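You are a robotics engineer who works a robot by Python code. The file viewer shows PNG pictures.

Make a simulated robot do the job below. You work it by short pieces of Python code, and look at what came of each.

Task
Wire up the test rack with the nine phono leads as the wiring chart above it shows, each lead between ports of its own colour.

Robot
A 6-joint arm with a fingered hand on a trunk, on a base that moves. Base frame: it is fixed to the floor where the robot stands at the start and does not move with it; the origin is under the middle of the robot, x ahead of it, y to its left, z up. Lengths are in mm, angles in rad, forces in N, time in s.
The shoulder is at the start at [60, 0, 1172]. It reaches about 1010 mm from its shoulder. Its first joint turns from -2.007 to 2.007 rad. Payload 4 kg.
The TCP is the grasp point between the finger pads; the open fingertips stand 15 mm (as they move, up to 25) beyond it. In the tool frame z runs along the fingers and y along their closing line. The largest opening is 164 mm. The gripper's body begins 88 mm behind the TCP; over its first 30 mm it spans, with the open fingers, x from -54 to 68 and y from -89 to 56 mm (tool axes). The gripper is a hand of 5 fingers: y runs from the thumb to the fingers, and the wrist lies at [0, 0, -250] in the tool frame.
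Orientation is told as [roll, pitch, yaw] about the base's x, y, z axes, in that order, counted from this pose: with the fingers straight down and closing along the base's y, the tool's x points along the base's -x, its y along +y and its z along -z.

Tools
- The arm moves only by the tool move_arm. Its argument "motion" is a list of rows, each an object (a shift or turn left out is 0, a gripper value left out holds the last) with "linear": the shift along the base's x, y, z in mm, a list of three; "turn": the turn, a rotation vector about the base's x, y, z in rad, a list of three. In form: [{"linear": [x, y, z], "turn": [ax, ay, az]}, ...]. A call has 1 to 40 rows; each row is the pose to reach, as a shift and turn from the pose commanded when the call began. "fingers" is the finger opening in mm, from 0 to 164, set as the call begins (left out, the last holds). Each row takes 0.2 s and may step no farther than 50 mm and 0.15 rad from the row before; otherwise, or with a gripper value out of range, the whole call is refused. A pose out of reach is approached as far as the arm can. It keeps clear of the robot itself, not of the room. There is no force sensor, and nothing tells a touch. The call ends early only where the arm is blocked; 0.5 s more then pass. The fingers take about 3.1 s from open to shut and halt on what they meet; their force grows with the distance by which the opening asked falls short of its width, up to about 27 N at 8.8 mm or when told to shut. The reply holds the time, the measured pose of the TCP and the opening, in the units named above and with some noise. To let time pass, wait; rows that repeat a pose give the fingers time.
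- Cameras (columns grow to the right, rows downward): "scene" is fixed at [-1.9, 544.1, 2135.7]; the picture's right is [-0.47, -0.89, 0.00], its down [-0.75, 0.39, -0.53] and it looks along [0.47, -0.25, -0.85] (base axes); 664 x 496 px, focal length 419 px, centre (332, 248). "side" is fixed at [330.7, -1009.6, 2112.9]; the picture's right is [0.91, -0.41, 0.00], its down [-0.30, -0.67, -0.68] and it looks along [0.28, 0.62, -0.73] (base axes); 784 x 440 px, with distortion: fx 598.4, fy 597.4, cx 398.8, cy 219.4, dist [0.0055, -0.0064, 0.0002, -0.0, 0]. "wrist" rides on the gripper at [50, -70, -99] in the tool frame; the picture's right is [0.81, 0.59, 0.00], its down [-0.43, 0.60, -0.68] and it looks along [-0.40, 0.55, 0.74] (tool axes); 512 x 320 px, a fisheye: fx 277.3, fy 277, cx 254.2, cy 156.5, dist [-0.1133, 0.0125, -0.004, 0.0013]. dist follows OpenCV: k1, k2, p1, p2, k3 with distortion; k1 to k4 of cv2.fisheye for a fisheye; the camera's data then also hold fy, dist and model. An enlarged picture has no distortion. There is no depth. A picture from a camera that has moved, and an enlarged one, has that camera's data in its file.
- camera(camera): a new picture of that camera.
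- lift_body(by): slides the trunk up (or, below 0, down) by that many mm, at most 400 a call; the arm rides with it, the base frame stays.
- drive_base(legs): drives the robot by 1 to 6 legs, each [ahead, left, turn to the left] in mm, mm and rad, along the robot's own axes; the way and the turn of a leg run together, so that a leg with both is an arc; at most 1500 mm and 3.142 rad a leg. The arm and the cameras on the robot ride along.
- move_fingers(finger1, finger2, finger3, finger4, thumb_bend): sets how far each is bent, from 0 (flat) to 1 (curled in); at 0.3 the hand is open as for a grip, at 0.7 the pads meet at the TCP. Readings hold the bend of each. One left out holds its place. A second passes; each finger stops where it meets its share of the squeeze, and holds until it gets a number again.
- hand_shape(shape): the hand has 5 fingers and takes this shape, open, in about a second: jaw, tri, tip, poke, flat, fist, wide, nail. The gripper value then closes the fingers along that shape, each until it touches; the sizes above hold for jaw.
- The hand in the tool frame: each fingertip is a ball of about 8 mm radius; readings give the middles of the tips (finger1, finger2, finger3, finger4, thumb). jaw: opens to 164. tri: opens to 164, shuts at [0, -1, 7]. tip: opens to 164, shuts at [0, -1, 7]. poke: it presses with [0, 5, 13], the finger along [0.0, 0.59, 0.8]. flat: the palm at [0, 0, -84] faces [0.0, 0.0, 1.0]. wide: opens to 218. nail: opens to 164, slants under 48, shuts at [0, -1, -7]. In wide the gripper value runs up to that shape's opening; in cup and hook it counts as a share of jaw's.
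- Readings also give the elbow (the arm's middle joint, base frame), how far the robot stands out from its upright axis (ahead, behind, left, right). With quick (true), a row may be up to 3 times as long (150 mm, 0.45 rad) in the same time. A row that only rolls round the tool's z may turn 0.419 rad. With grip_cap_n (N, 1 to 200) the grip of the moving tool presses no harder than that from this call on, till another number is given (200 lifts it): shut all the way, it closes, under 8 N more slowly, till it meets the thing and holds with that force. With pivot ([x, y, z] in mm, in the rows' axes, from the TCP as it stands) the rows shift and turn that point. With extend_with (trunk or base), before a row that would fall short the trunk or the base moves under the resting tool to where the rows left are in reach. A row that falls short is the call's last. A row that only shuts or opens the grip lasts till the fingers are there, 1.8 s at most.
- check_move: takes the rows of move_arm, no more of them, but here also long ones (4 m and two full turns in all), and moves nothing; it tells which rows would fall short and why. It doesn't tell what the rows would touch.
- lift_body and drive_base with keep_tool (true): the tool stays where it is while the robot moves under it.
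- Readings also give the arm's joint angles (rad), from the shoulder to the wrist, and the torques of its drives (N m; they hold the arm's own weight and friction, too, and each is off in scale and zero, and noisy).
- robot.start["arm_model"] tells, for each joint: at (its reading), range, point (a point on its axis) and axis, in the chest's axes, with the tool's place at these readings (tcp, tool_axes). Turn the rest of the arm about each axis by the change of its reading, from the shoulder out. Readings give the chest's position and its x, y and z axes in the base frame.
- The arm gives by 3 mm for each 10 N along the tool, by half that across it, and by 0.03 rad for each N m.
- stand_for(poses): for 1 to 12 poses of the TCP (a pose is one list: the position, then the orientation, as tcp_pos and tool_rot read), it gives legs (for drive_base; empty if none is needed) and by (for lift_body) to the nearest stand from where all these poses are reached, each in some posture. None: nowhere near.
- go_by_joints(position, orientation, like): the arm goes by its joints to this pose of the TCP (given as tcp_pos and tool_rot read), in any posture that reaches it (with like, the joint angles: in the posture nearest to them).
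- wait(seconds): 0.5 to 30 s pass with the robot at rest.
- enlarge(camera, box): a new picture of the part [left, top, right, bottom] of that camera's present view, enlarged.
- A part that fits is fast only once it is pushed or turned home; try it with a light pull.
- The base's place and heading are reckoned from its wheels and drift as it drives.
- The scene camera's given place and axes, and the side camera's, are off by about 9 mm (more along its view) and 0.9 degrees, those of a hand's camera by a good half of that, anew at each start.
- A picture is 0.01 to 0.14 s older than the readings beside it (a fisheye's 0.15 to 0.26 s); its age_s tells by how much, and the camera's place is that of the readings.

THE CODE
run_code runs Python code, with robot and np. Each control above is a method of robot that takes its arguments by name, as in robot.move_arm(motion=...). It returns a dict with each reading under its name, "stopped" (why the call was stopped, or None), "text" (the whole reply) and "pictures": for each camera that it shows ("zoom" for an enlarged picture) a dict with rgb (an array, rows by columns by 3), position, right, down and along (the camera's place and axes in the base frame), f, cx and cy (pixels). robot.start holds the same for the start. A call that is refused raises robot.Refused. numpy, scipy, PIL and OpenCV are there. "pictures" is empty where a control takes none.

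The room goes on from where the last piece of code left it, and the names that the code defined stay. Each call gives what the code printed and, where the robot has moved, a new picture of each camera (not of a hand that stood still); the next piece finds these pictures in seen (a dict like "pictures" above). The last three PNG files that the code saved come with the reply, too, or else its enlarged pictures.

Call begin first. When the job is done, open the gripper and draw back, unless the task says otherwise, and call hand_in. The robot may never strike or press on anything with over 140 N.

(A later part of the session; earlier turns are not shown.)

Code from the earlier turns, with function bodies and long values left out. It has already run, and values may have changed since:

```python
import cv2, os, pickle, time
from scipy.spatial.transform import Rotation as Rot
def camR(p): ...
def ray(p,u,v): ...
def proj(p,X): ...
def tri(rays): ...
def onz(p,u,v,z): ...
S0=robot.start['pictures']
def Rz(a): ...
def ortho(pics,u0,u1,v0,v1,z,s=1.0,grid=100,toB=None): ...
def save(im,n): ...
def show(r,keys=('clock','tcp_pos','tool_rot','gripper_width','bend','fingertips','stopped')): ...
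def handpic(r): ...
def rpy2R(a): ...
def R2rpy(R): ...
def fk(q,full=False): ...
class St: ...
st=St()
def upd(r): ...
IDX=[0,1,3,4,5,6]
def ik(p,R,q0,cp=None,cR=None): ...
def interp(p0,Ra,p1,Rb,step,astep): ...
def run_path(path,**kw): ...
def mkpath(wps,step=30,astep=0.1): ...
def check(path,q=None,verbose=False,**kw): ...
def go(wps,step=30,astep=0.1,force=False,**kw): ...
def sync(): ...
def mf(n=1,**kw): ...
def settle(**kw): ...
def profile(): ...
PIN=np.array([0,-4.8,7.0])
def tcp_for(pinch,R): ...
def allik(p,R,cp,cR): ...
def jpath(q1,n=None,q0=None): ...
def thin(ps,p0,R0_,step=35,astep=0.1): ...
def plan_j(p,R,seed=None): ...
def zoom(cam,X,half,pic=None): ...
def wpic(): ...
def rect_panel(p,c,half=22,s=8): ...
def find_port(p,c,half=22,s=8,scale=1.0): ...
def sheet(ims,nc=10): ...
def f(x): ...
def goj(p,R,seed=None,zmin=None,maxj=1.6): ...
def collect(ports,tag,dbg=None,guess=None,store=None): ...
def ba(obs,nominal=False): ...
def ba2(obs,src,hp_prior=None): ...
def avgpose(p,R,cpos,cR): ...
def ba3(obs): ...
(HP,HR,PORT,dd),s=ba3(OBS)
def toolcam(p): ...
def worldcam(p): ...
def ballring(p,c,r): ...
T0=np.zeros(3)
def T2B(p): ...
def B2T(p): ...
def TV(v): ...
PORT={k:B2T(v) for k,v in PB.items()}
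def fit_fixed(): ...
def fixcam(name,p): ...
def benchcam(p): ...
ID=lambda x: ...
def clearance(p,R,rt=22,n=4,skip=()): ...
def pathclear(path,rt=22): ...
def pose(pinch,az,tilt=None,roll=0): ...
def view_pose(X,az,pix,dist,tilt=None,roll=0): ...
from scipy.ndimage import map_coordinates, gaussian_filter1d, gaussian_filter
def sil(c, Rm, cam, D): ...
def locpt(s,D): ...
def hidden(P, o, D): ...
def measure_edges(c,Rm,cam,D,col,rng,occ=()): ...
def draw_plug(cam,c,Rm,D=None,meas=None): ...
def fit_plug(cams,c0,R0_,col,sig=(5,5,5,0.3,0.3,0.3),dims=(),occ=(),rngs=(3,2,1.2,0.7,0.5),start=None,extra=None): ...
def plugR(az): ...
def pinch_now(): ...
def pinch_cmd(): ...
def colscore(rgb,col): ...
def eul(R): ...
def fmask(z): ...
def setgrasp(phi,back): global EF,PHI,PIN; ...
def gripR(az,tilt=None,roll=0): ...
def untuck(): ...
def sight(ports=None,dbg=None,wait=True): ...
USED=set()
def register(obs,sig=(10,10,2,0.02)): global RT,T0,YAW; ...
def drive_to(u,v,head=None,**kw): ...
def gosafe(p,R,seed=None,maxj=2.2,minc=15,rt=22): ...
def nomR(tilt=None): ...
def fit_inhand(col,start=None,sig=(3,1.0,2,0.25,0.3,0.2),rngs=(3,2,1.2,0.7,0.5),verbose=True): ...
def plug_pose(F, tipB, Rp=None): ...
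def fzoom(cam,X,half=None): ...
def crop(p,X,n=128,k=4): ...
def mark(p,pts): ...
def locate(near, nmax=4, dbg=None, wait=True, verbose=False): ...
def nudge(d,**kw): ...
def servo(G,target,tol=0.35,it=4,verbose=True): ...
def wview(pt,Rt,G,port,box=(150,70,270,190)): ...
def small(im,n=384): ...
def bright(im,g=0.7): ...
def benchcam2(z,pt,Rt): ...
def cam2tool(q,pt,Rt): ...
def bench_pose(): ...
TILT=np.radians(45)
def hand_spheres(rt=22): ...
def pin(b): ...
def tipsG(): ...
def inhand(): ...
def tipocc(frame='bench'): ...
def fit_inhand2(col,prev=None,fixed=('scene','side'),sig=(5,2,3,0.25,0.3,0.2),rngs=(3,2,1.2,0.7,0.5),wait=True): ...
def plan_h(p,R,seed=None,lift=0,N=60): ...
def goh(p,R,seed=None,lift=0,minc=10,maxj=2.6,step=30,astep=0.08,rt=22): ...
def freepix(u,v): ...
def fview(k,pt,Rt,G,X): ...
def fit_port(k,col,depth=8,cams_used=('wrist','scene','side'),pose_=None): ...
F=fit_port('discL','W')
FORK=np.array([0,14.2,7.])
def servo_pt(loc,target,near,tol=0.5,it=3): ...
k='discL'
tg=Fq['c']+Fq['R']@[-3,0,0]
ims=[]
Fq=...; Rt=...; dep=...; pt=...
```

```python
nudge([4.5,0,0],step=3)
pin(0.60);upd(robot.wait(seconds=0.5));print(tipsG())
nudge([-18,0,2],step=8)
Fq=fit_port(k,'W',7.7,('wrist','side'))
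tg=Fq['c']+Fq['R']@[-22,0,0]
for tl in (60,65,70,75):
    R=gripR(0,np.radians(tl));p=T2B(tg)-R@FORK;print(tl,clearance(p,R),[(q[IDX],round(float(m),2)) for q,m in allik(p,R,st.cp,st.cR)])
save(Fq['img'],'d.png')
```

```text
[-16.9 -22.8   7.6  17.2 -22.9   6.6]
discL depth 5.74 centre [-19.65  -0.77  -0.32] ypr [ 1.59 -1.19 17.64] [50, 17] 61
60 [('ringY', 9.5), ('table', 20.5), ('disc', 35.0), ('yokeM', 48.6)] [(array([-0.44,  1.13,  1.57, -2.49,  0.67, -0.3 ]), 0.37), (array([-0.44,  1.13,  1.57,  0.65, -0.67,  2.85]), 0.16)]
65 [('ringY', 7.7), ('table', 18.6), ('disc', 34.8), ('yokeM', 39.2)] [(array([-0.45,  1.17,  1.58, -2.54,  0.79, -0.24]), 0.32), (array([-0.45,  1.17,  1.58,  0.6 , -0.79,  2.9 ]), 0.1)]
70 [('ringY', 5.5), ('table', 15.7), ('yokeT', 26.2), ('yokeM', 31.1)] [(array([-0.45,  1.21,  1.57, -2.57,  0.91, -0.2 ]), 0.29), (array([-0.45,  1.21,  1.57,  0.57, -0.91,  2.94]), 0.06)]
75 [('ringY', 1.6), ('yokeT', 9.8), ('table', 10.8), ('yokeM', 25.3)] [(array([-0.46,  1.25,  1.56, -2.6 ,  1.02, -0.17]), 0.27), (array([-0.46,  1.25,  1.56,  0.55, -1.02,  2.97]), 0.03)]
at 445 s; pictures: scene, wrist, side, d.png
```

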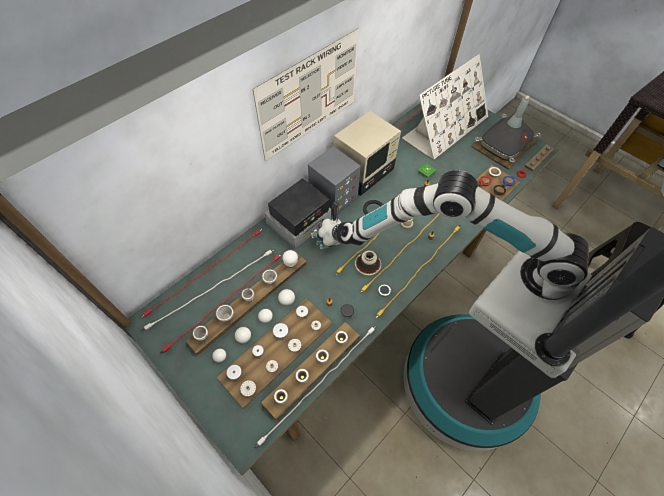

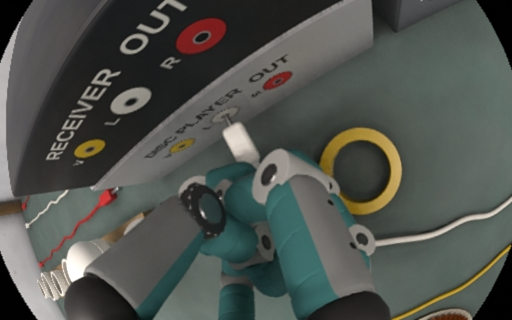

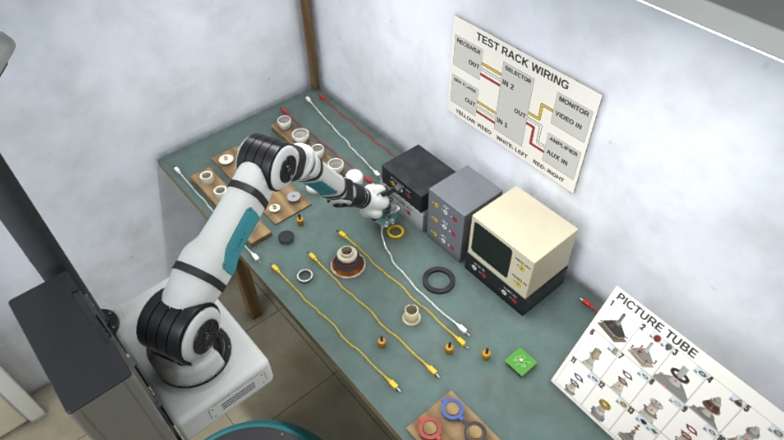

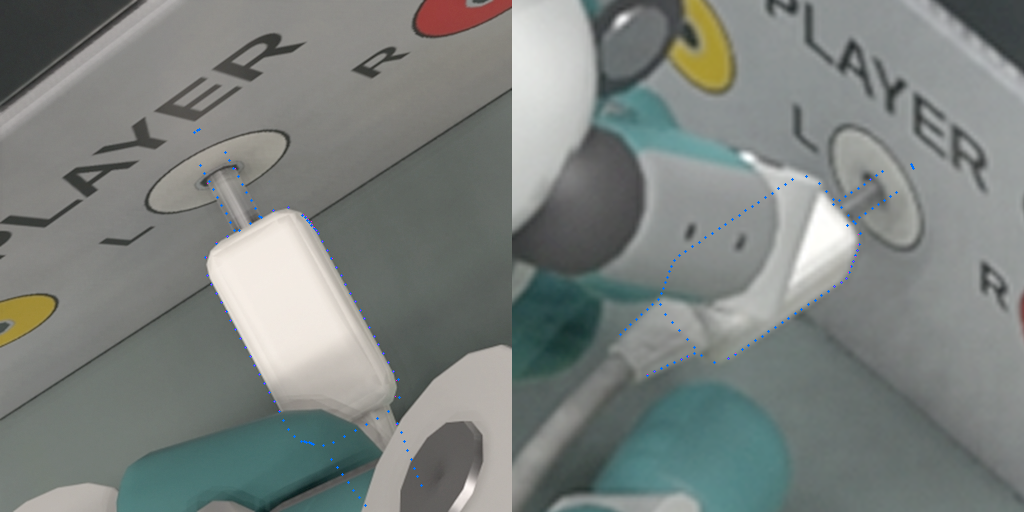

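```python
R=gripR(0,np.radians(68));p=T2B(tg+[-3,0,3])-R@FORK
pin(0.615)
go([(p,R)],astep=0.06)
pt,Rt,n=servo_pt(FORK,tg,PORT[k]);print(pt+Rt@FORK-tg,n)
for b_ in (0.64,0.66): pin(b_);print(tipsG())
ims=[];dep=5.7
for du in (0,4,3,3,3,3):
    if du: nudge([du,0,0])
    pt,Rt,n=locate(PORT[k]);Fq=fit_port(k,'W',dep,('wrist',),(pt,Rt,n));dep=Fq['depth']
    print(' fork',pt+Rt@FORK-PORT[k],tipsG(),np.array(st.r['joint torques']));ims.append(small(Fq['img']))
    if dep>12.8 or np.abs(st.tips[1,1]-st.tips[2,1])>7: break
save(sheet(ims,3),'d.png')
```

```text
[ 0.91  0.3  -0.43] 4
[-11.9 -15.5   7.   12.3 -17.2   6.9]
[-10.  -11.6   6.2   9.1 -12.5   7. ]
discL depth 5.45 centre [-19.88  -1.84   0.56] ypr [ 4.28  1.38 16.84] [53] 48
 fork [-40.65  -1.56  -0.58] [-10.  -14.3   6.1   9.2 -14.    7.8] [  0.21 -25.52   0.49  -6.5   -0.18   1.32   0.05]
discL depth 7.26 centre [-18.11  -1.1   -0.27] ypr [ 2.49 -0.96 14.55] [52] 50
 fork [-40.43  -0.3   -2.41] [ -9.  -11.1   6.9  11.1 -10.8   8. ] [  2.68 -28.6    0.64  -9.46  -0.17   2.11   0.03]
discL depth 7.28 centre [-18.07  -1.26   0.49] ypr [ 3.25  1.38 14.18] [55] 53
 fork [-36.76  -0.39  -2.07] [ -9.9 -15.5   6.7   9.2 -15.    8. ] [  2.89 -27.76   0.76  -8.84   0.08   1.94  -0.03]
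discL depth 7.66 centre [-17.6   -1.67   1.3 ] ypr [ 4.59  3.88 11.56] [51] 48
 fork [-38.12   0.29  -4.02] [-10.  -11.1   7.4  10.2 -10.1   5.7] [  5.22 -30.99   0.61 -11.81   0.07   3.06   0.06]
discL depth 13.13 centre [-12.26  -0.52   0.21] ypr [ 1.61  0.42 10.24] [48] 46
 fork [-34.88   0.    -2.98] [ -9.9 -11.    7.7   9.8  -9.7   4.9] [  5.71 -30.9    0.56 -11.98   0.15   3.08   0.05]
at 458 s; pictures: scene, wrist, side, d.png
```

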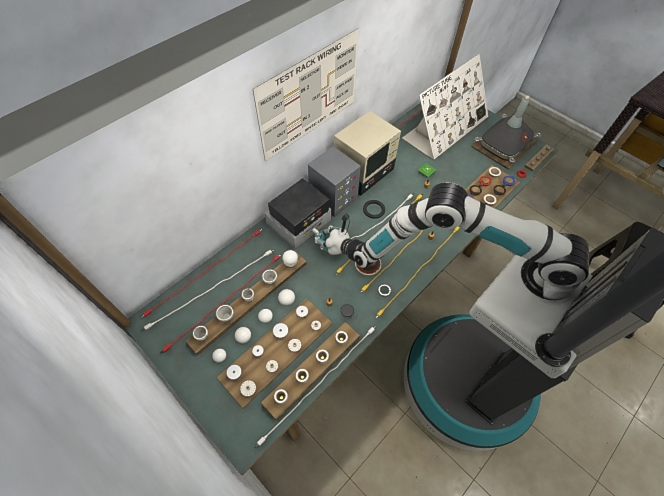

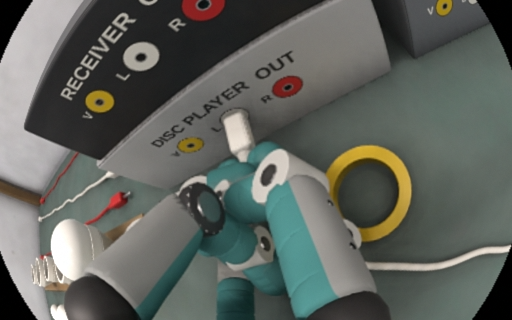

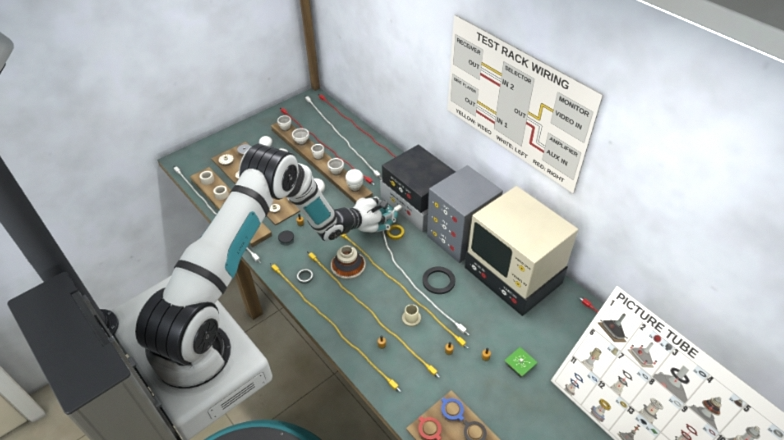

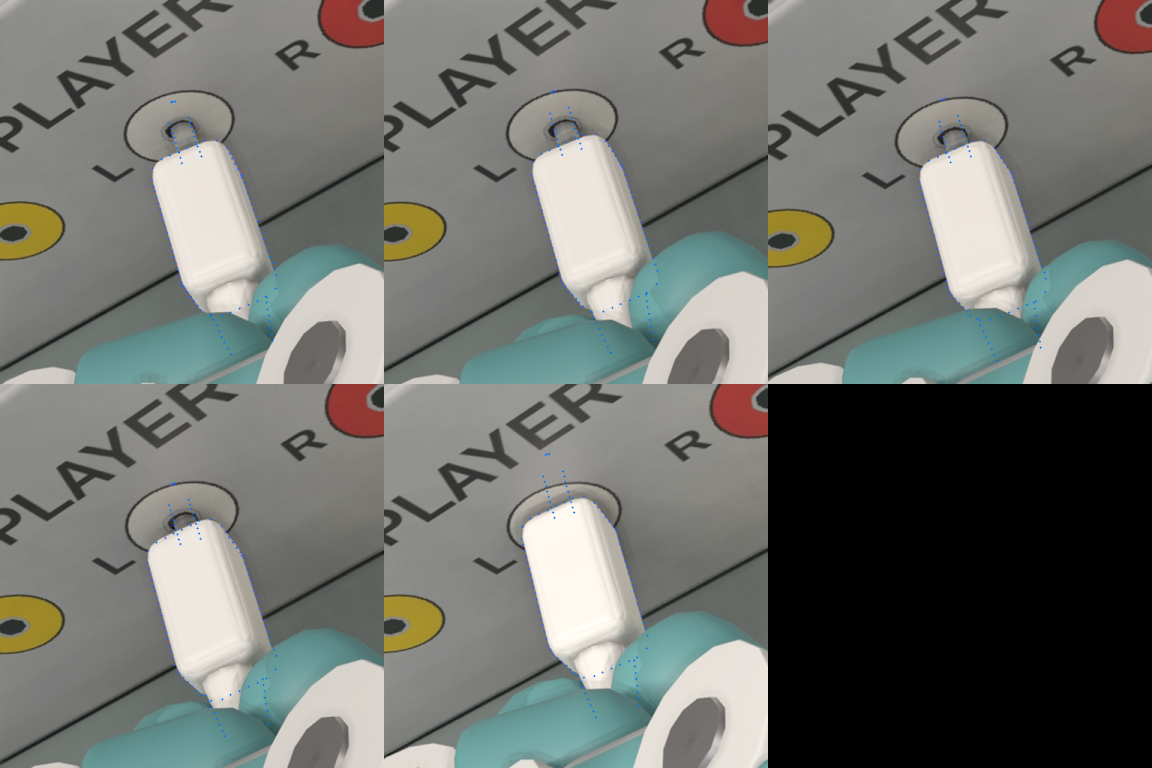

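```python
nudge([-7,0,0],step=4);print(tipsG(),np.array(st.r['joint torques']))
pin(0.60);upd(robot.wait(seconds=0.5));print(tipsG())
Fq=fit_port(k,'W',13,('wrist',));ims=[small(Fq['img'])]
R=gripR(0,np.radians(55));tg=Fq['c']+[-5,0,0]
go([(T2B(tg+[-8,0,2])-R@PIN,R)],astep=0.06)
pt,Rt,n=servo_pt(PIN,tg,PORT[k]);print(pt+Rt@PIN-tg)
for b_ in (0.63,0.65,0.665): pin(b_);print(tipsG())
upd(robot.wait(seconds=1.5));print(tipsG())
for du in (-3,-3):
    nudge([du,0,0]);print(tipsG(),np.array(st.r['joint torques']))
pin(0.60);upd(robot.wait(seconds=0.5));nudge([-18,0,3],step=8)
Fq=fit_port(k,'W',13,('wrist','side','scene'))
save(Fq['img'],'d.png')
```

```text
[-11.2 -15.6   8.2  10.2 -14.2   6.7] [  0.91 -24.91   0.47  -6.35   0.02   1.26   0.03]
[-17.  -22.2   7.2  16.4 -23.1   6.4]
discL depth 13.19 centre [-12.17  -0.67   0.49] ypr [ 2.13  2.17 12.  ] [55] 55
[-0.42  0.1  -0.22]
[-12.1 -16.8   6.4  13.8 -17.8   6.6]
[-11.4 -14.7   9.4  11.6 -13.8   8.7]
[-13.5 -13.5   7.9  12.4 -14.2   8. ]
[-11.3 -14.5   7.3  11.4 -14.6   6.5]
[-11.3 -14.5   7.3  11.8 -15.3   7.1] [  0.84 -28.01   0.49  -7.    -0.15   1.42   0.03]
[-12.7 -14.8   8.   10.8 -14.9   7.1] [ -0.38 -26.87   0.52  -5.34  -0.03   0.94   0.01]
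discL depth 13.38 centre [-12.    -0.48   0.16] ypr [2.19 0.68 1.34] [69, 31, 17] 98
at 473 s; pictures: scene, wrist, side, d.png
```

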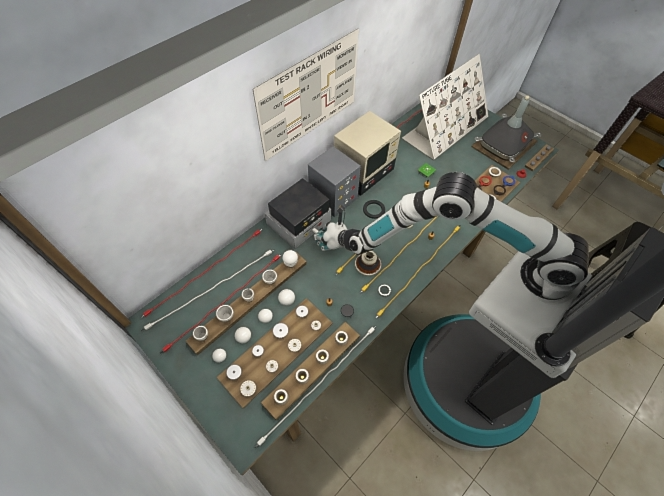

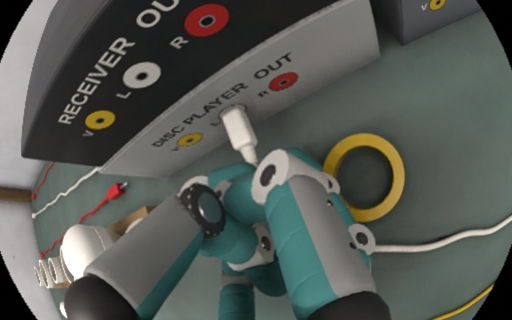

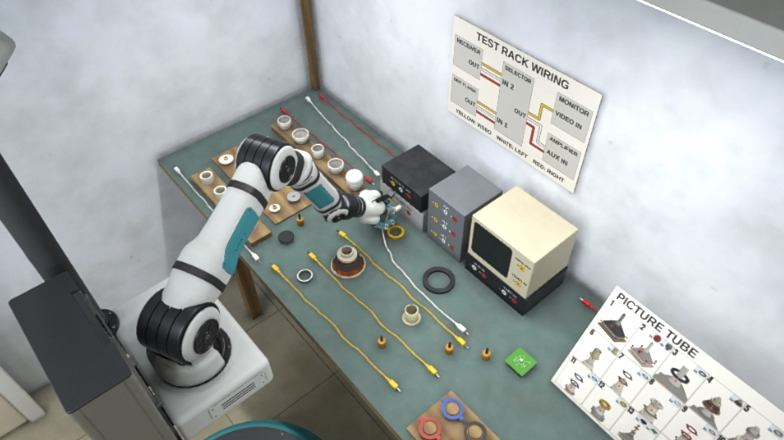

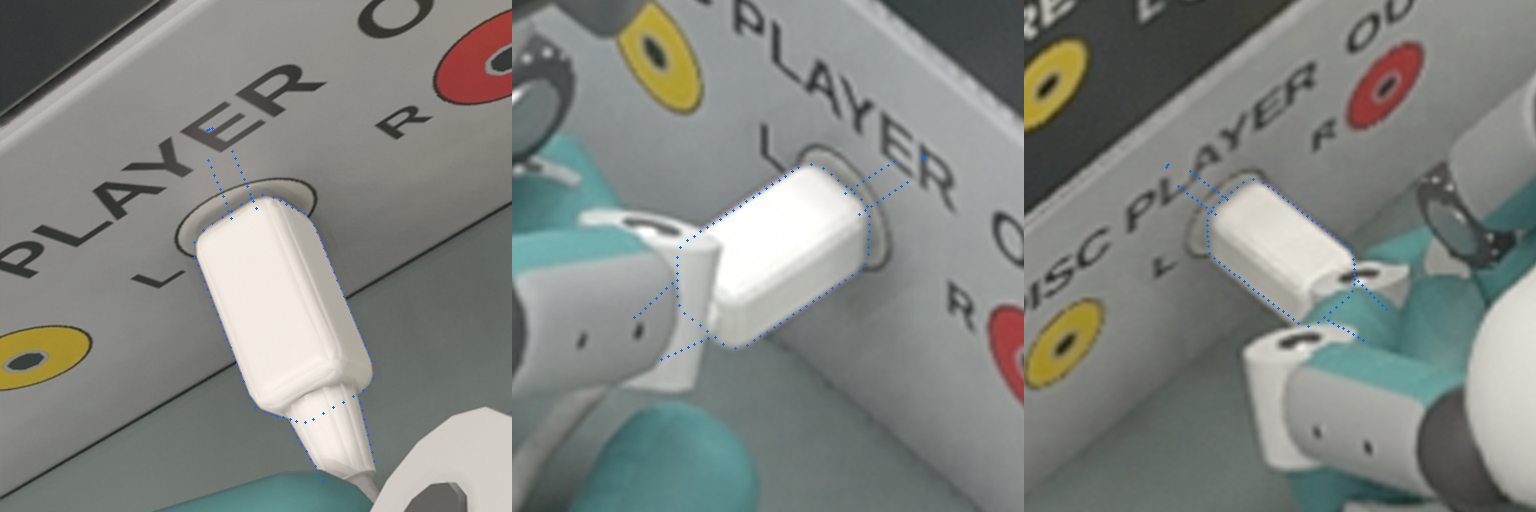

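```python
USED.add('discL')
nudge([-25,0,50],step=15)
goh(*pose((700,-200,1050),np.radians(0)))
def mapnow(u0=390,u1=1060,v0=-760,v1=300,s=1.4,cam='scene',z=764):
    boxes={'scene':[[110,200,330,365],[170,320,390,485],[250,130,470,295],[290,220,510,385],[390,50,610,215]],'side':[[150,60,450,230],[150,180,450,350],[330,130,630,300],[260,260,560,430],[420,270,720,440]]}[cam]
    ts=[fixcam(cam,robot.enlarge(camera=cam,box=b)['pictures']['zoom']) for b in boxes]
    return ortho(ts,u0,u1,v0,v1,z,s,toB=ID)
save(mapnow(cam='scene',v0=-700,v1=150,u1=900),'o.png')
for nm,pp,az in [('W3R',(707,-520,770),-90),('Y1L',(675,-52,770),90),('Y1R',(674,-543,770),-90),('Y2L',(547,-65,770),92),('Y2R',(563,-559,770),-90),('Y3L',(442,-31,770),92),('Y3R',(465,-520,770),-88),('W2R',(421,45,770),-90),('W2L',(420,535,770),90),('R2R',(871,85,770),-89),('W1R',(912,88,770),-97),('W1L',(975,575,770),85),('R1R',(1014,60,770),-90),('R1L',(1022,552,770),90),('R2L',(864,575,770),90)]:
    p,R=pose(pp,np.radians(az));print(nm,clearance(p,R,26))
```

```text
W3R [('table', -1.0), ('sleeve', 37.6), ('pot2', 37.7), ('sleeveB', 48.0)]
Y1L [('yokeM', -1.5), ('table', -1.0), ('yokeB', 3.0), ('yokeT', 6.1)]
Y1R [('table', -1.0), ('pot2', 3.8), ('sleeve', 31.8), ('sleeveB', 51.7)]
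Y2L [('yokeM', -8.9), ('yokeT', -4.2), ('yokeB', -2.7), ('table', -1.0)]
Y2R [('table', -1.0), ('pot2', 18.6), ('pot1', 40.0), ('sleeve', 48.5)]
Y3L [('table', -1.0), ('ringW', 5.7), ('cap', 74.9), ('yokeB', 87.6)]
Y3R [('table', -1.0), ('pot1', 15.1), ('ringboard', 94.9), ('sleeve', 106.3)]
W2R [('sockboard', -10.3), ('s1', -7.0), ('table', -1.0), ('cap', 52.6)]
W2L [('table', -1.0), ('sockboard', 5.9), ('s4', 15.7), ('discboard', 71.1)]
R2R [('cup2', -5.8), ('cupboard', -4.5), ('table', -1.0), ('bulb', 5.2)]
W1R [('table', -1.0), ('cup2', 40.9), ('cupboard', 41.1), ('bulb', 42.5)]
W1L [('table', -1.0), ('wall', 5.3), ('lwall', 44.6), ('cup5', 91.5)]
R1R [('wall', -13.0), ('table', -1.0), ('disc', 53.3), ('bulb', 110.1)]
R1L [('wall', -43.0), ('table', -1.0), ('lwall', 69.2), ('cup5', 138.9)]
R2L [('cupboard', -2.8), ('table', -1.0), ('cup5', 5.7), ('lwall', 46.2)]
at 476 s; pictures: scene, wrist, side, o.png
```

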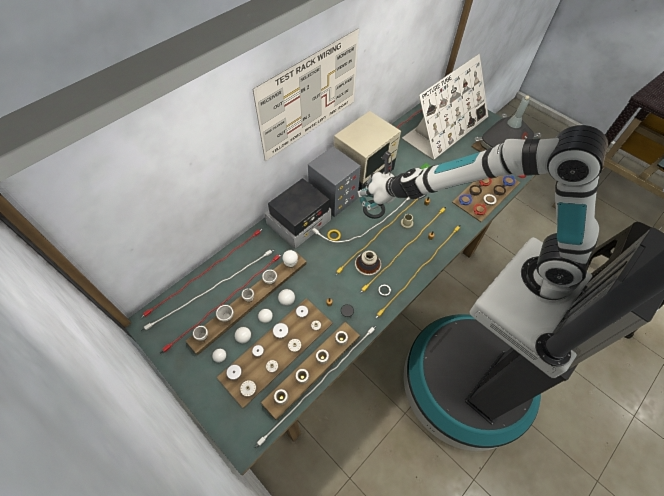

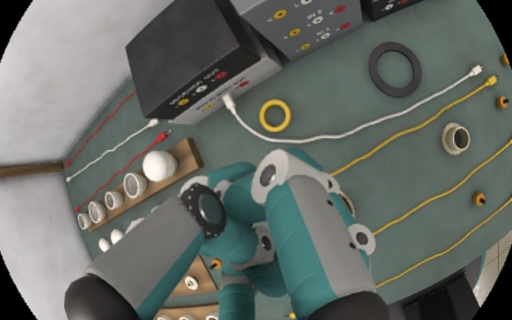

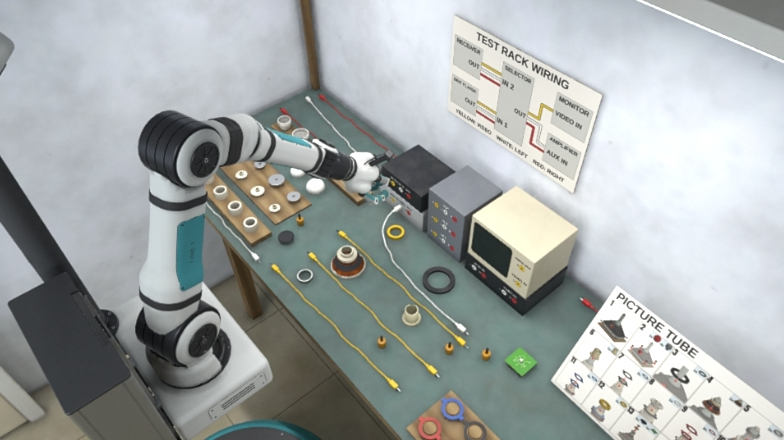

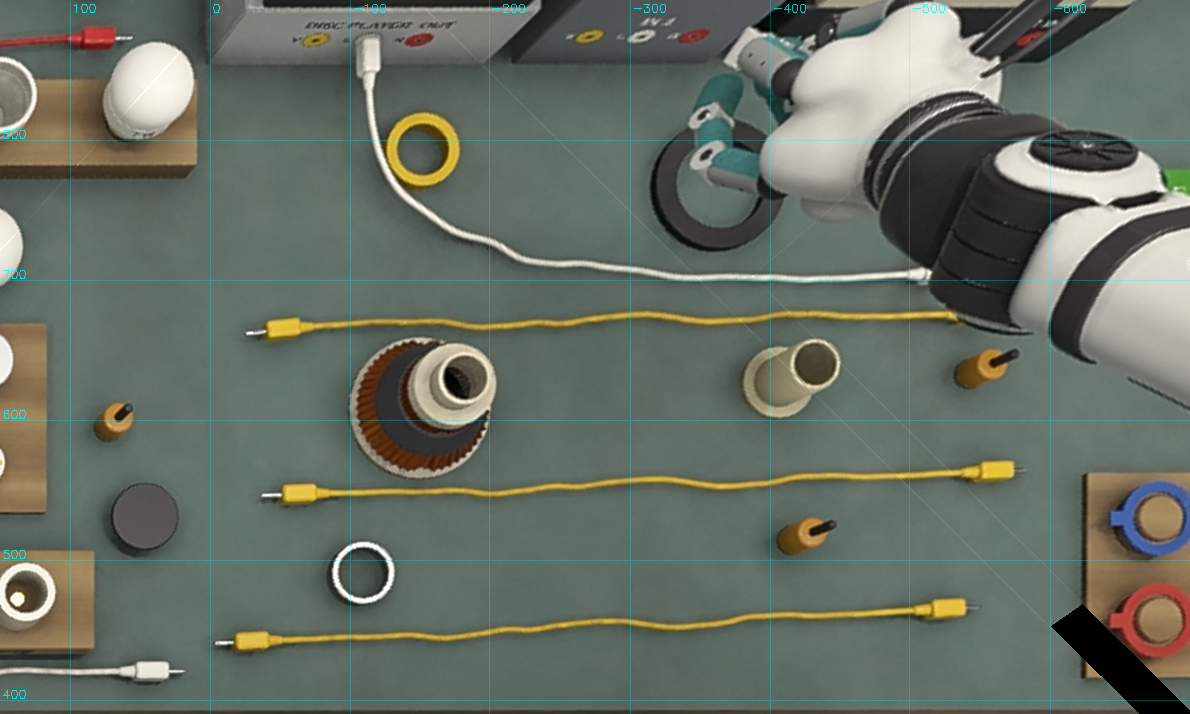

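```python
sc0=fixcam('scene',S0['scene'])
print('stool',[onz(sc0,*uv,0).round() for uv in [(567,297),(628,335),(660,262)]],'chair',onz(sc0,573,200,0).round(),'leg',onz(sc0,467,255,0).round())
def dirv(az): return np.array([np.cos(az),np.sin(az),0])
def handocc(pt,Rt,rt=24):
    S=hand_spheres(rt)
    return [(pt+Rt@q,r_) for q,r_ in tipocc('tool')+[(st.tips[2],10)]+[(s[:3],s[3]+1.5) for s in S if s[2]<-8 and np.linalg.norm(s[:3]-HP)>45]]
def look_plug(col,X,az,cams=('scene','side'),span=(6,3),flat=True):
    X=np.array(X,float);pt,Rt=bench_pose();cs_=[]
    for cn in cams:
        if cn=='wrist':
            wb=benchcam(wpic());cs_.append(benchcam(zoom('wrist',X,48,wb)))
        else: cs_.append(crop(fzoom(cn,X),X))
    best=None;sig=(10,10,0.4,0.03,0.03,0.4) if flat else (10,10,4,0.4,0.25,0.4)
    for dx,dy in [(0,0),(span[0],0),(-span[0],0),(0,span[1]),(0,-span[1])] if span[0] else [(0,0)]:
        F=fit_plug(cs_,X,Rz(az),col,sig=sig,occ=handocc(pt,Rt),rngs=(4,2.5,1.5,0.8,0.5),start=np.r_[dx,dy,0,0,0,0])
        if best is None or F['good']>best['good']: best=F
    F=best;F['az']=np.radians(eul(F['R'])[0]);F['img']=np.hstack([small(draw_plug(c_,F['c'],F['R']),256) for c_ in cs_])
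    print('plug',F['c'],'ypr',eul(F['R']),[len(m) for m in F['M']],F['good']);return F
def hover(c,az,tilt=None,seed=None,h=50,back=22,**kw):
    return goh(*pose(c-back*dirv(az)+[0,0,h],az,tilt),seed=seed,**kw)
def grip(c,az,tilt=None,off=1.5,lift=28,minc=-2.5):
    d=dirv(az);b=c-off*d;a=TILT if tilt is None else tilt
    cl=[x for x in clearance(*pose(b+[0,0,4.5],az,tilt),26) if x[0]!='table'];assert cl[0][1]>minc,cl
    if abs(st.r['bend'][1]-0.605)>0.012 or abs(st.r['bend'][2]-0.605)>0.012: pin(0.605)
    go([pose(b+[0,0,22],az,tilt)],step=20);go([pose(b+[0,0,4.5+4.9*np.sin(a)],az,tilt)],step=6)
    pin(0.625);go([pose(b+[0,0,4.3],az,tilt)],step=6)
    for b_ in (0.64,0.655,0.67): pin(b_)
    upd(robot.wait(seconds=2));t1=tipsG()
    go([pose(b+[0,0,10],az,tilt)],step=3);go([pose(b+[0,0,lift],az,tilt)],step=10)
    t=tipsG();print('tips',t1,'->',t,'gap',round(float(np.linalg.norm(st.tips[1]-st.tips[2])),1))
def relax(): pass
drive_to(55,-540)
F=look_plug('W',(705,-526,765.7),np.radians(-90));save(F['img'],'d.png')
c,az=F['c'],F['az'];print(st.q,allik(*pose(c+[0,0,4],az),st.cp,st.cR))
```

```text
stool [array([  -80., -1171.,     0.]), array([ -425., -1196.,     0.]), array([ -364., -1785.,     0.])] chair [  238. -1856.     0.] leg [  486. -1000.     0.]
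base [  50.27 -542.53    0.46] 0.013
plug [ 703.37 -517.76  766.31] ypr [-89.15  -0.86  -5.9 ] [64, 82] 108
[-0.3   0.26  0.    2.1  -1.48  0.22 -1.44] [(array([-0.3 ,  1.2 ,  0.  ,  1.28, -0.85,  1.12, -0.7 ]), np.float64(0.2928257085950956)), (array([-0.3 ,  2.36,  0.  , -0.87,  2.37,  4.45,  1.73]), np.float64(-3.031870009305424)), (array([-0.3 ,  1.2 ,  0.  ,  1.28,  2.29, -1.12,  2.44]), np.float64(0.29287266781040144))]
at 478 s; pictures: scene, wrist, side, d.png
```

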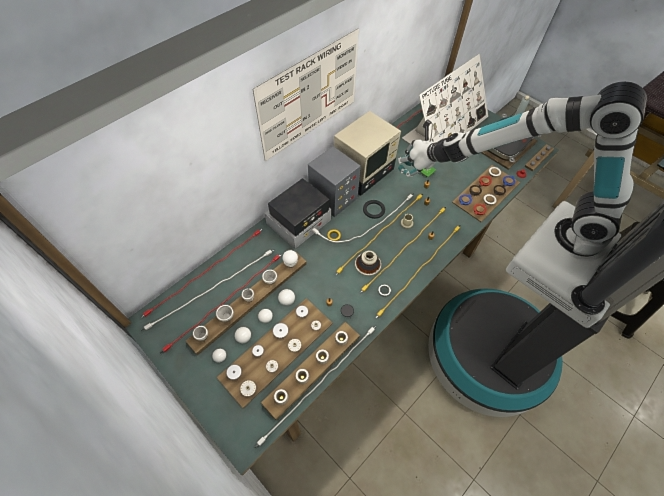

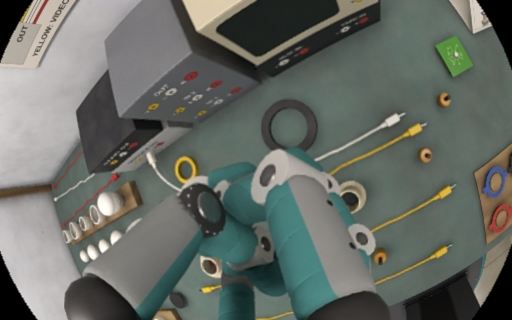

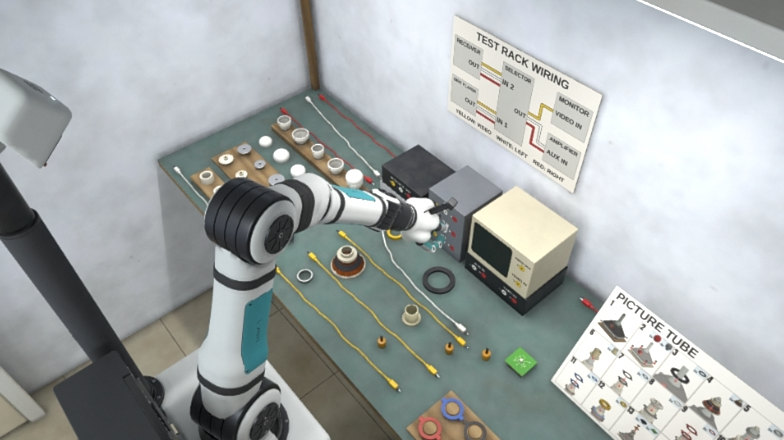

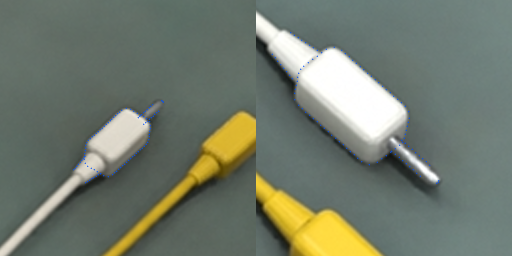

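```python
hover(c,az,seed=[-0.3,1.2,0,1.28,-0.85,1.12,-0.7],h=45)
upd(robot.wait(seconds=0.5))
Fw=look_plug('W',c,az,('wrist',),span=(0,0))
grip(Fw['c'],Fw['az'])
F=fit_inhand2('W',None,fixed=('side',));save(np.hstack([small(Fw['img'],256),cv2.resize(F['img'],None,fx=.5,fy=.5,interpolation=cv2.INTER_AREA)]),'d.png')
```

```text
plug [ 702.  -518.4  766.5] ypr [-88.82  -1.58  -1.32] [66] 60
tips [-11.2 -11.7   9.4  10.9 -12.    9.5] -> [-11.2 -11.7   9.4  10.9 -12.    9.5] gap 22.1
 wrist only: tip [32.31 -2.74 -0.15] [-1.19  1.78  2.27] 35 35
in hand: centre-mid [ 1.98 -0.86 -4.77] tip [33.1  -1.41 -2.66] yaw,pitch(down+),roll [-1.58  0.36  4.95] n [37, 39] 41
at 494 s; pictures: scene, wrist, side, d.png
```

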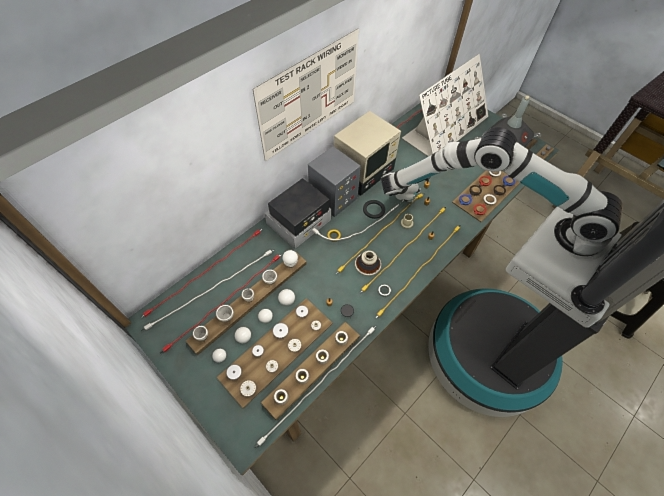

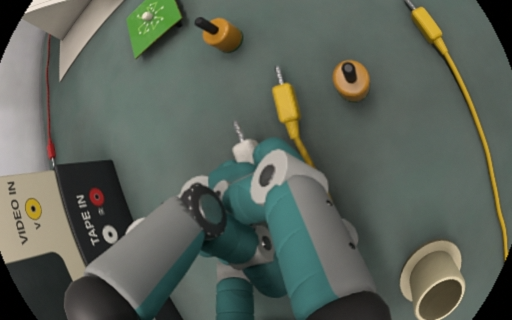

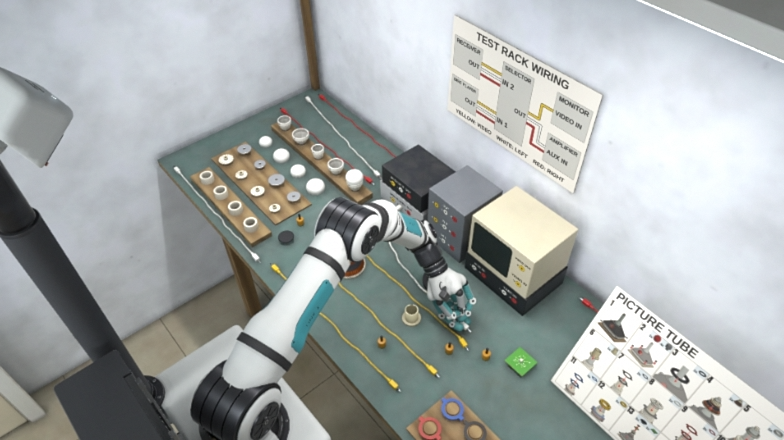

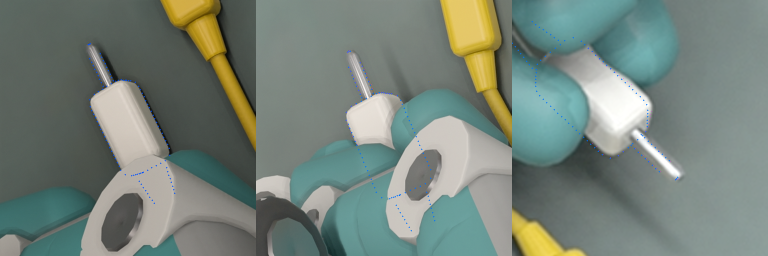

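```python
def fit_inhand3(col,prev,near,fixed=('scene','side'),rngs=(2.5,1.5,1.0,0.6,0.5),reg=True):
    global T0
    pt,Rt,n=locate(near)
    p0,R0_=bench_pose();dl=pt+Rt@PIN-(p0+R0_@PIN)
    if reg and n>=2: T0=T0-TV(dl)*0.7
    tc=toolcam(inhand());Rn=nomR();mid=0.5*(st.tips[1]+st.tips[2]);c0=mid+Rn@np.array([5,0,-4])
    X=pt+Rt@prev['tip']-Rt@prev['R'][:,0]*15;cams=[tc]+[cam2tool(crop(fzoom(k,X),X,128,4),pt,Rt) for k in fixed]
    occ=handocc(np.zeros(3),np.eye(3),18)
    s0=np.r_[Rn.T@(prev['c']-c0),Rot.from_matrix(Rn.T@prev['R']).as_rotvec()];sig=(6,2,2.5,0.25,0.3,0.2)
    F1=fit_plug(cams[:1],c0,Rn,col,sig=sig,occ=occ,rngs=rngs,start=s0);best=None
    ray_=Rn.T@(F1['c']-HP);ray_/=np.linalg.norm(ray_)
    for t in (0,-2.5,2.5):
        F=fit_plug(cams,c0,Rn,col,sig=sig,occ=occ,rngs=rngs[1:],start=F1['x']+np.r_[ray_*t,0,0,0])
        if best is None or F['good']>best['good']: best=F
    F=best;F['cams']=cams;F['img']=np.hstack([small(bright(draw_plug(c_,F['c'],F['R'],meas=m)),384) for c_,m in zip(cams,F['M'])]);F['tip']=F['c']+F['R']@[25.4,0,0]
    print('ports',n,'drift',dl,'| centre-mid',Rn.T@(F['c']-mid),'tip',Rn.T@(F['tip']-PIN),'ypr',eul(Rn.T@F['R']),'n',[len(m) for m in F['M']],F['good'])
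    return F
k='in1L'
go([pose((715,-470,860),np.radians(-85)),pose((735,-340,880),np.radians(-55)),pose((775,-290,850),np.radians(-30)),pose((795,-280,825),np.radians(-25))],step=20,astep=0.08)
print(st.q,tipsG())
F=fit_inhand3('W',F,PORT[k],('side',));save(F['img'],'d.png')
```

```text
[-0.55  1.09  0.    1.35 -1.3   0.66 -1.08] [-11.2 -11.7   9.4  10.9 -12.    9.5]
ports 4 drift [ 1.03  1.31 -0.15] | centre-mid [ 2.19 -0.37 -5.78] tip [33.29 -1.08 -2.78] ypr [-1.95 -1.65  5.69] n [37, 21] 48
at 499 s; pictures: scene, wrist, side, d.png
```

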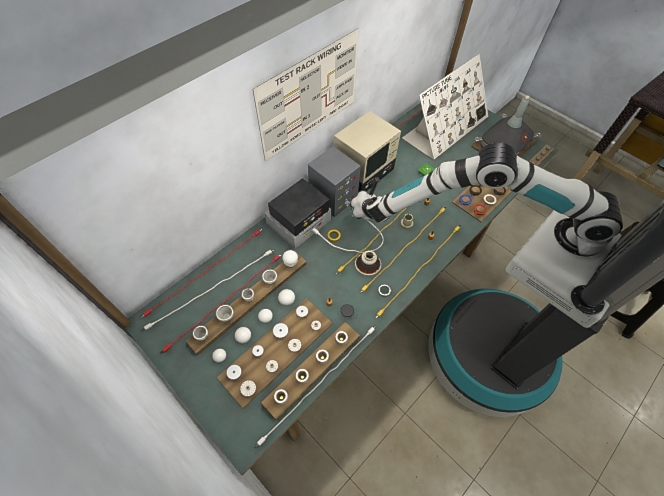

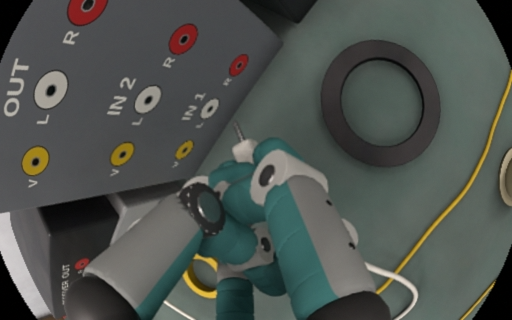

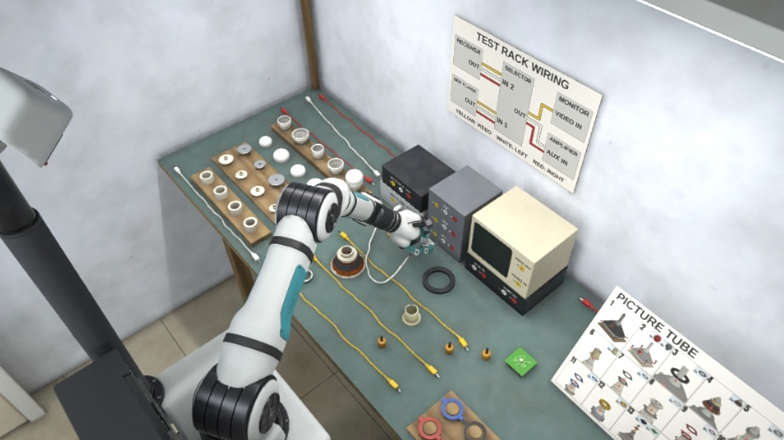

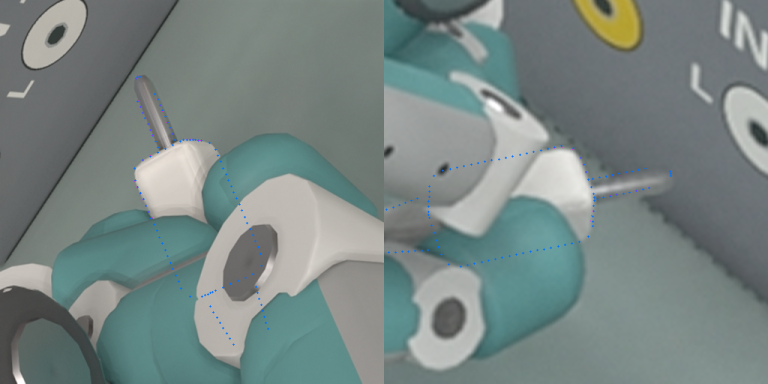

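```python
_measure_edges0=measure_edges
def measure_pin(c,Rm,cam,D,rng,occ=()):
    oc=np.array(cam['position']);o=Rm.T@(oc-c);n=np.cross([1,0,0],o);n/=np.linalg.norm(n)
    img=cam['_f'];H,W=img.shape[:2]
    ss=np.arange(0,D['Lp']+rng+2.5,0.1);ww=np.arange(-50,51)*0.1
    P=np.array([D['L']/2,0,0])+ss[:,None,None]*np.array([1.,0,0])+ww[None,:,None]*n
    uv=proj(cam,c+P.reshape(-1,3)@Rm.T)
    if uv.min()<0 or uv[:,0].max()>W-1 or uv[:,1].max()>H-1: return []
    A=np.stack([map_coordinates(img[...,j],[uv[:,1],uv[:,0]],order=1) for j in range(3)],1).reshape(len(ss),len(ww),3)
    A=gaussian_filter(A,(2,1,0));lum=A.mean(2,keepdims=True);B=np.concatenate([np.log(lum+20)*60,(A-lum)/(lum+20)*220],2)
    lo=2.2+min(rng,1.8);L_=B[:,(ww<-lo)&(ww>-lo-1)].mean(1,keepdims=True);R_=B[:,(ww>lo)&(ww<lo+1)].mean(1,keepdims=True)
    dv=R_-L_;t=np.clip(((B-L_)*dv).sum(2,keepdims=True)/((dv*dv).sum(2,keepdims=True)+1e-6),0,1)
    diff=np.clip((np.linalg.norm(B-(L_+t*dv),axis=2)-2.0)/5,0,1)
    Pc=np.array([D['L']/2,0,0])+ss[:,None]*[1.,0,0];db,_=hidden(Pc,o,D);X=c+Pc@Rm.T;d=X-oc;dist=np.linalg.norm(d,axis=1);d/=dist[:,None]
    vis=db>1.0
    for q,r_ in occ: vis&=~((d@(q-oc)<dist)&(np.linalg.norm(np.cross(q-oc,d),axis=1)<r_+1))
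    res=[];w0s=np.arange(-rng,rng+0.01,0.05);wl=None
    def pix(Pl,nl):
        u=proj(cam,c+Rm@Pl)[0];n2=proj(cam,c+Rm@(Pl+0.2*nl))[0]-u;m=np.linalg.norm(n2);return u,n2/m,m/0.2
    for s0 in np.arange(1.5,D['Lp']-2.4,1.25):
        rows=(np.abs(ss-s0)<1.0)
        if not vis[rows].all(): continue
        pr=diff[rows].mean(0)
        sc=np.array([pr[np.abs(ww-w)<1.5].mean()-pr[(np.abs(ww-w)>1.6)&(np.abs(ww-w)<2.3)].mean() for w in w0s])
        if sc.max()<0.3: continue
        g=sc>sc.max()-0.04;wl=w0s[g].mean()
        for s_ in (1,-1):
            u,n2,m=pix(np.array([D['L']/2+s0,0,0])+n*(wl+s_*D['rp']),s_*n);res.append((('pin',s0/D['Lp'],s_*n),u,n2,m))
    if wl is not None and vis[np.abs(ss-D['Lp'])<2].all():
        pr=gaussian_filter1d(diff[:,np.abs(ww-wl)<0.6].mean(1),2);g=-gaussian_filter1d(pr,3,order=1)*10
        g=g*(np.abs(ss-D['Lp'])<rng+0.6);j=g.argmax()
        if g[j]>0.4:
            v=-o/np.linalg.norm(o);e=np.array([1.,0,0])-v*v[0];e/=np.linalg.norm(e)
            u,n2,m=pix(np.array([D['L']/2+ss[j],0,0])+n*wl,e);res+=[(('tip',1,e),u,n2,m)]*3
    return res
def measure_edges(c,Rm,cam,D,col,rng,occ=()):
    res=[m for m in _measure_edges0(c,Rm,cam,D,col,rng,occ) if m[0][0] in('body','boot')]
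    return res+(measure_pin(c,Rm,cam,D,max(rng,0.8),occ) if USEPIN else [])
USEPIN=True
p,R=plug_pose(F,PORT[k]+[-16,0,1]);print(clearance(p,R))
go([(p+TV([-8,0,8]),R),(p,R)],step=12,astep=0.06);print(st.q,tipsG())
F=fit_inhand3('W',F,PORT[k]);save(F['img'],'d.png')
```

```text
[('ringB', 30.1), ('table', 35.7), ('sel', 36.5), ('mon', 43.5)]
[-0.42  1.04  0.    1.51 -1.99  0.3  -0.84] [-11.2 -11.7   9.4  10.9 -12.    9.5]
ports 4 drift [-0.31 -0.42  0.33] | centre-mid [ 1.66 -1.41 -3.12] tip [32.76 -2.36 -0.62] ypr [-2.48 -0.53  4.65] n [35, 0, 0] 33
at 502 s; pictures: scene, wrist, side, d.png
```

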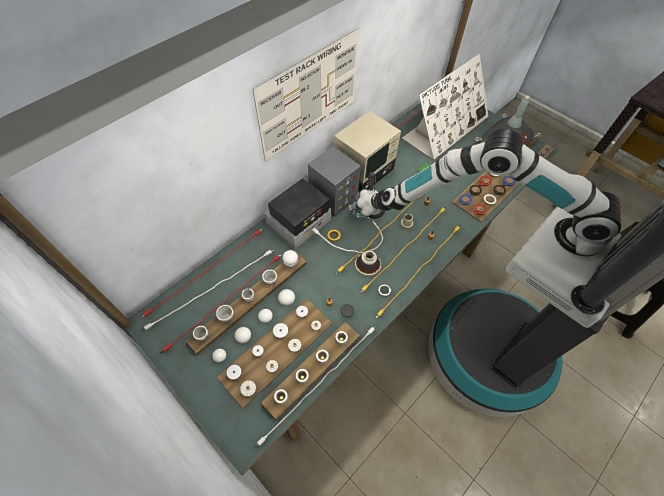

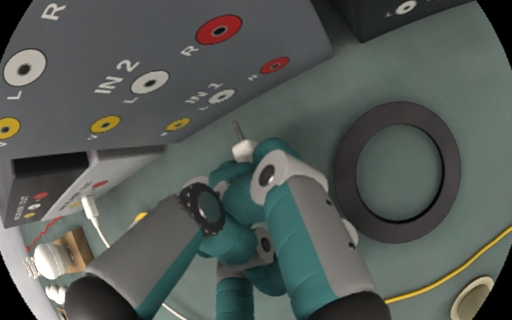

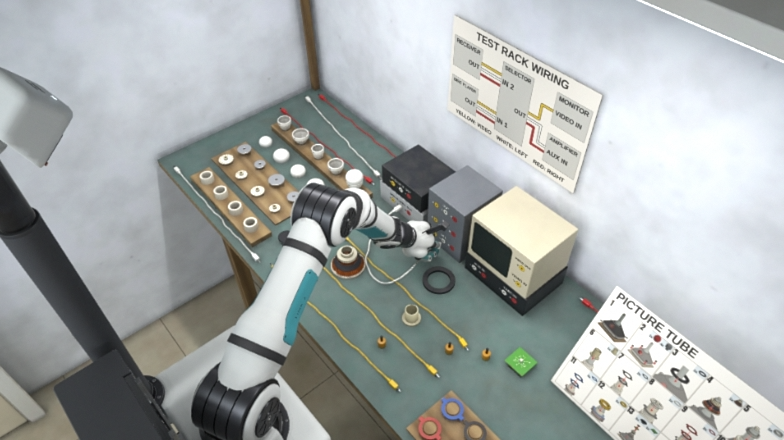

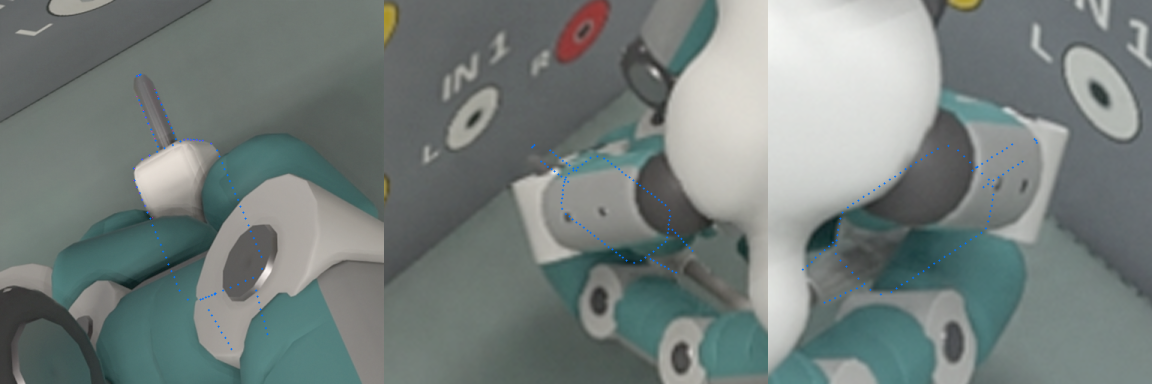

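```python
def survey(k,col,F,tilt=65,gap=22,dz=8,az=0,fixed=('scene','side')):
    R=gripR(np.radians(az),np.radians(tilt));p=T2B(PORT[k]+[-gap,0,dz])-R@F['tip']
    pc=pathclear(mkpath([(p,R)]),18);assert pc[0][1]>5,pc
    go([(p,R)],step=12,astep=0.06)
    return fit_inhand3(col,F,PORT[k],fixed)
F=survey(k,'W',F,dz=15);save(F['img'],'d.png');print(st.q,tipsG())
```

```text
ports 4 drift [ 0.28  0.06 -0.27] | centre-mid [ 1.95 -0.99 -4.61] tip [33.07 -1.55 -2.64] ypr [-1.61  0.64  2.07] n [33, 32, 31] 67
[-0.49  1.13  0.    1.61 -2.49  0.8  -0.26] [-11.2 -11.7   9.4  10.9 -12.    9.5]
at 504 s; pictures: scene, wrist, side, d.png
```

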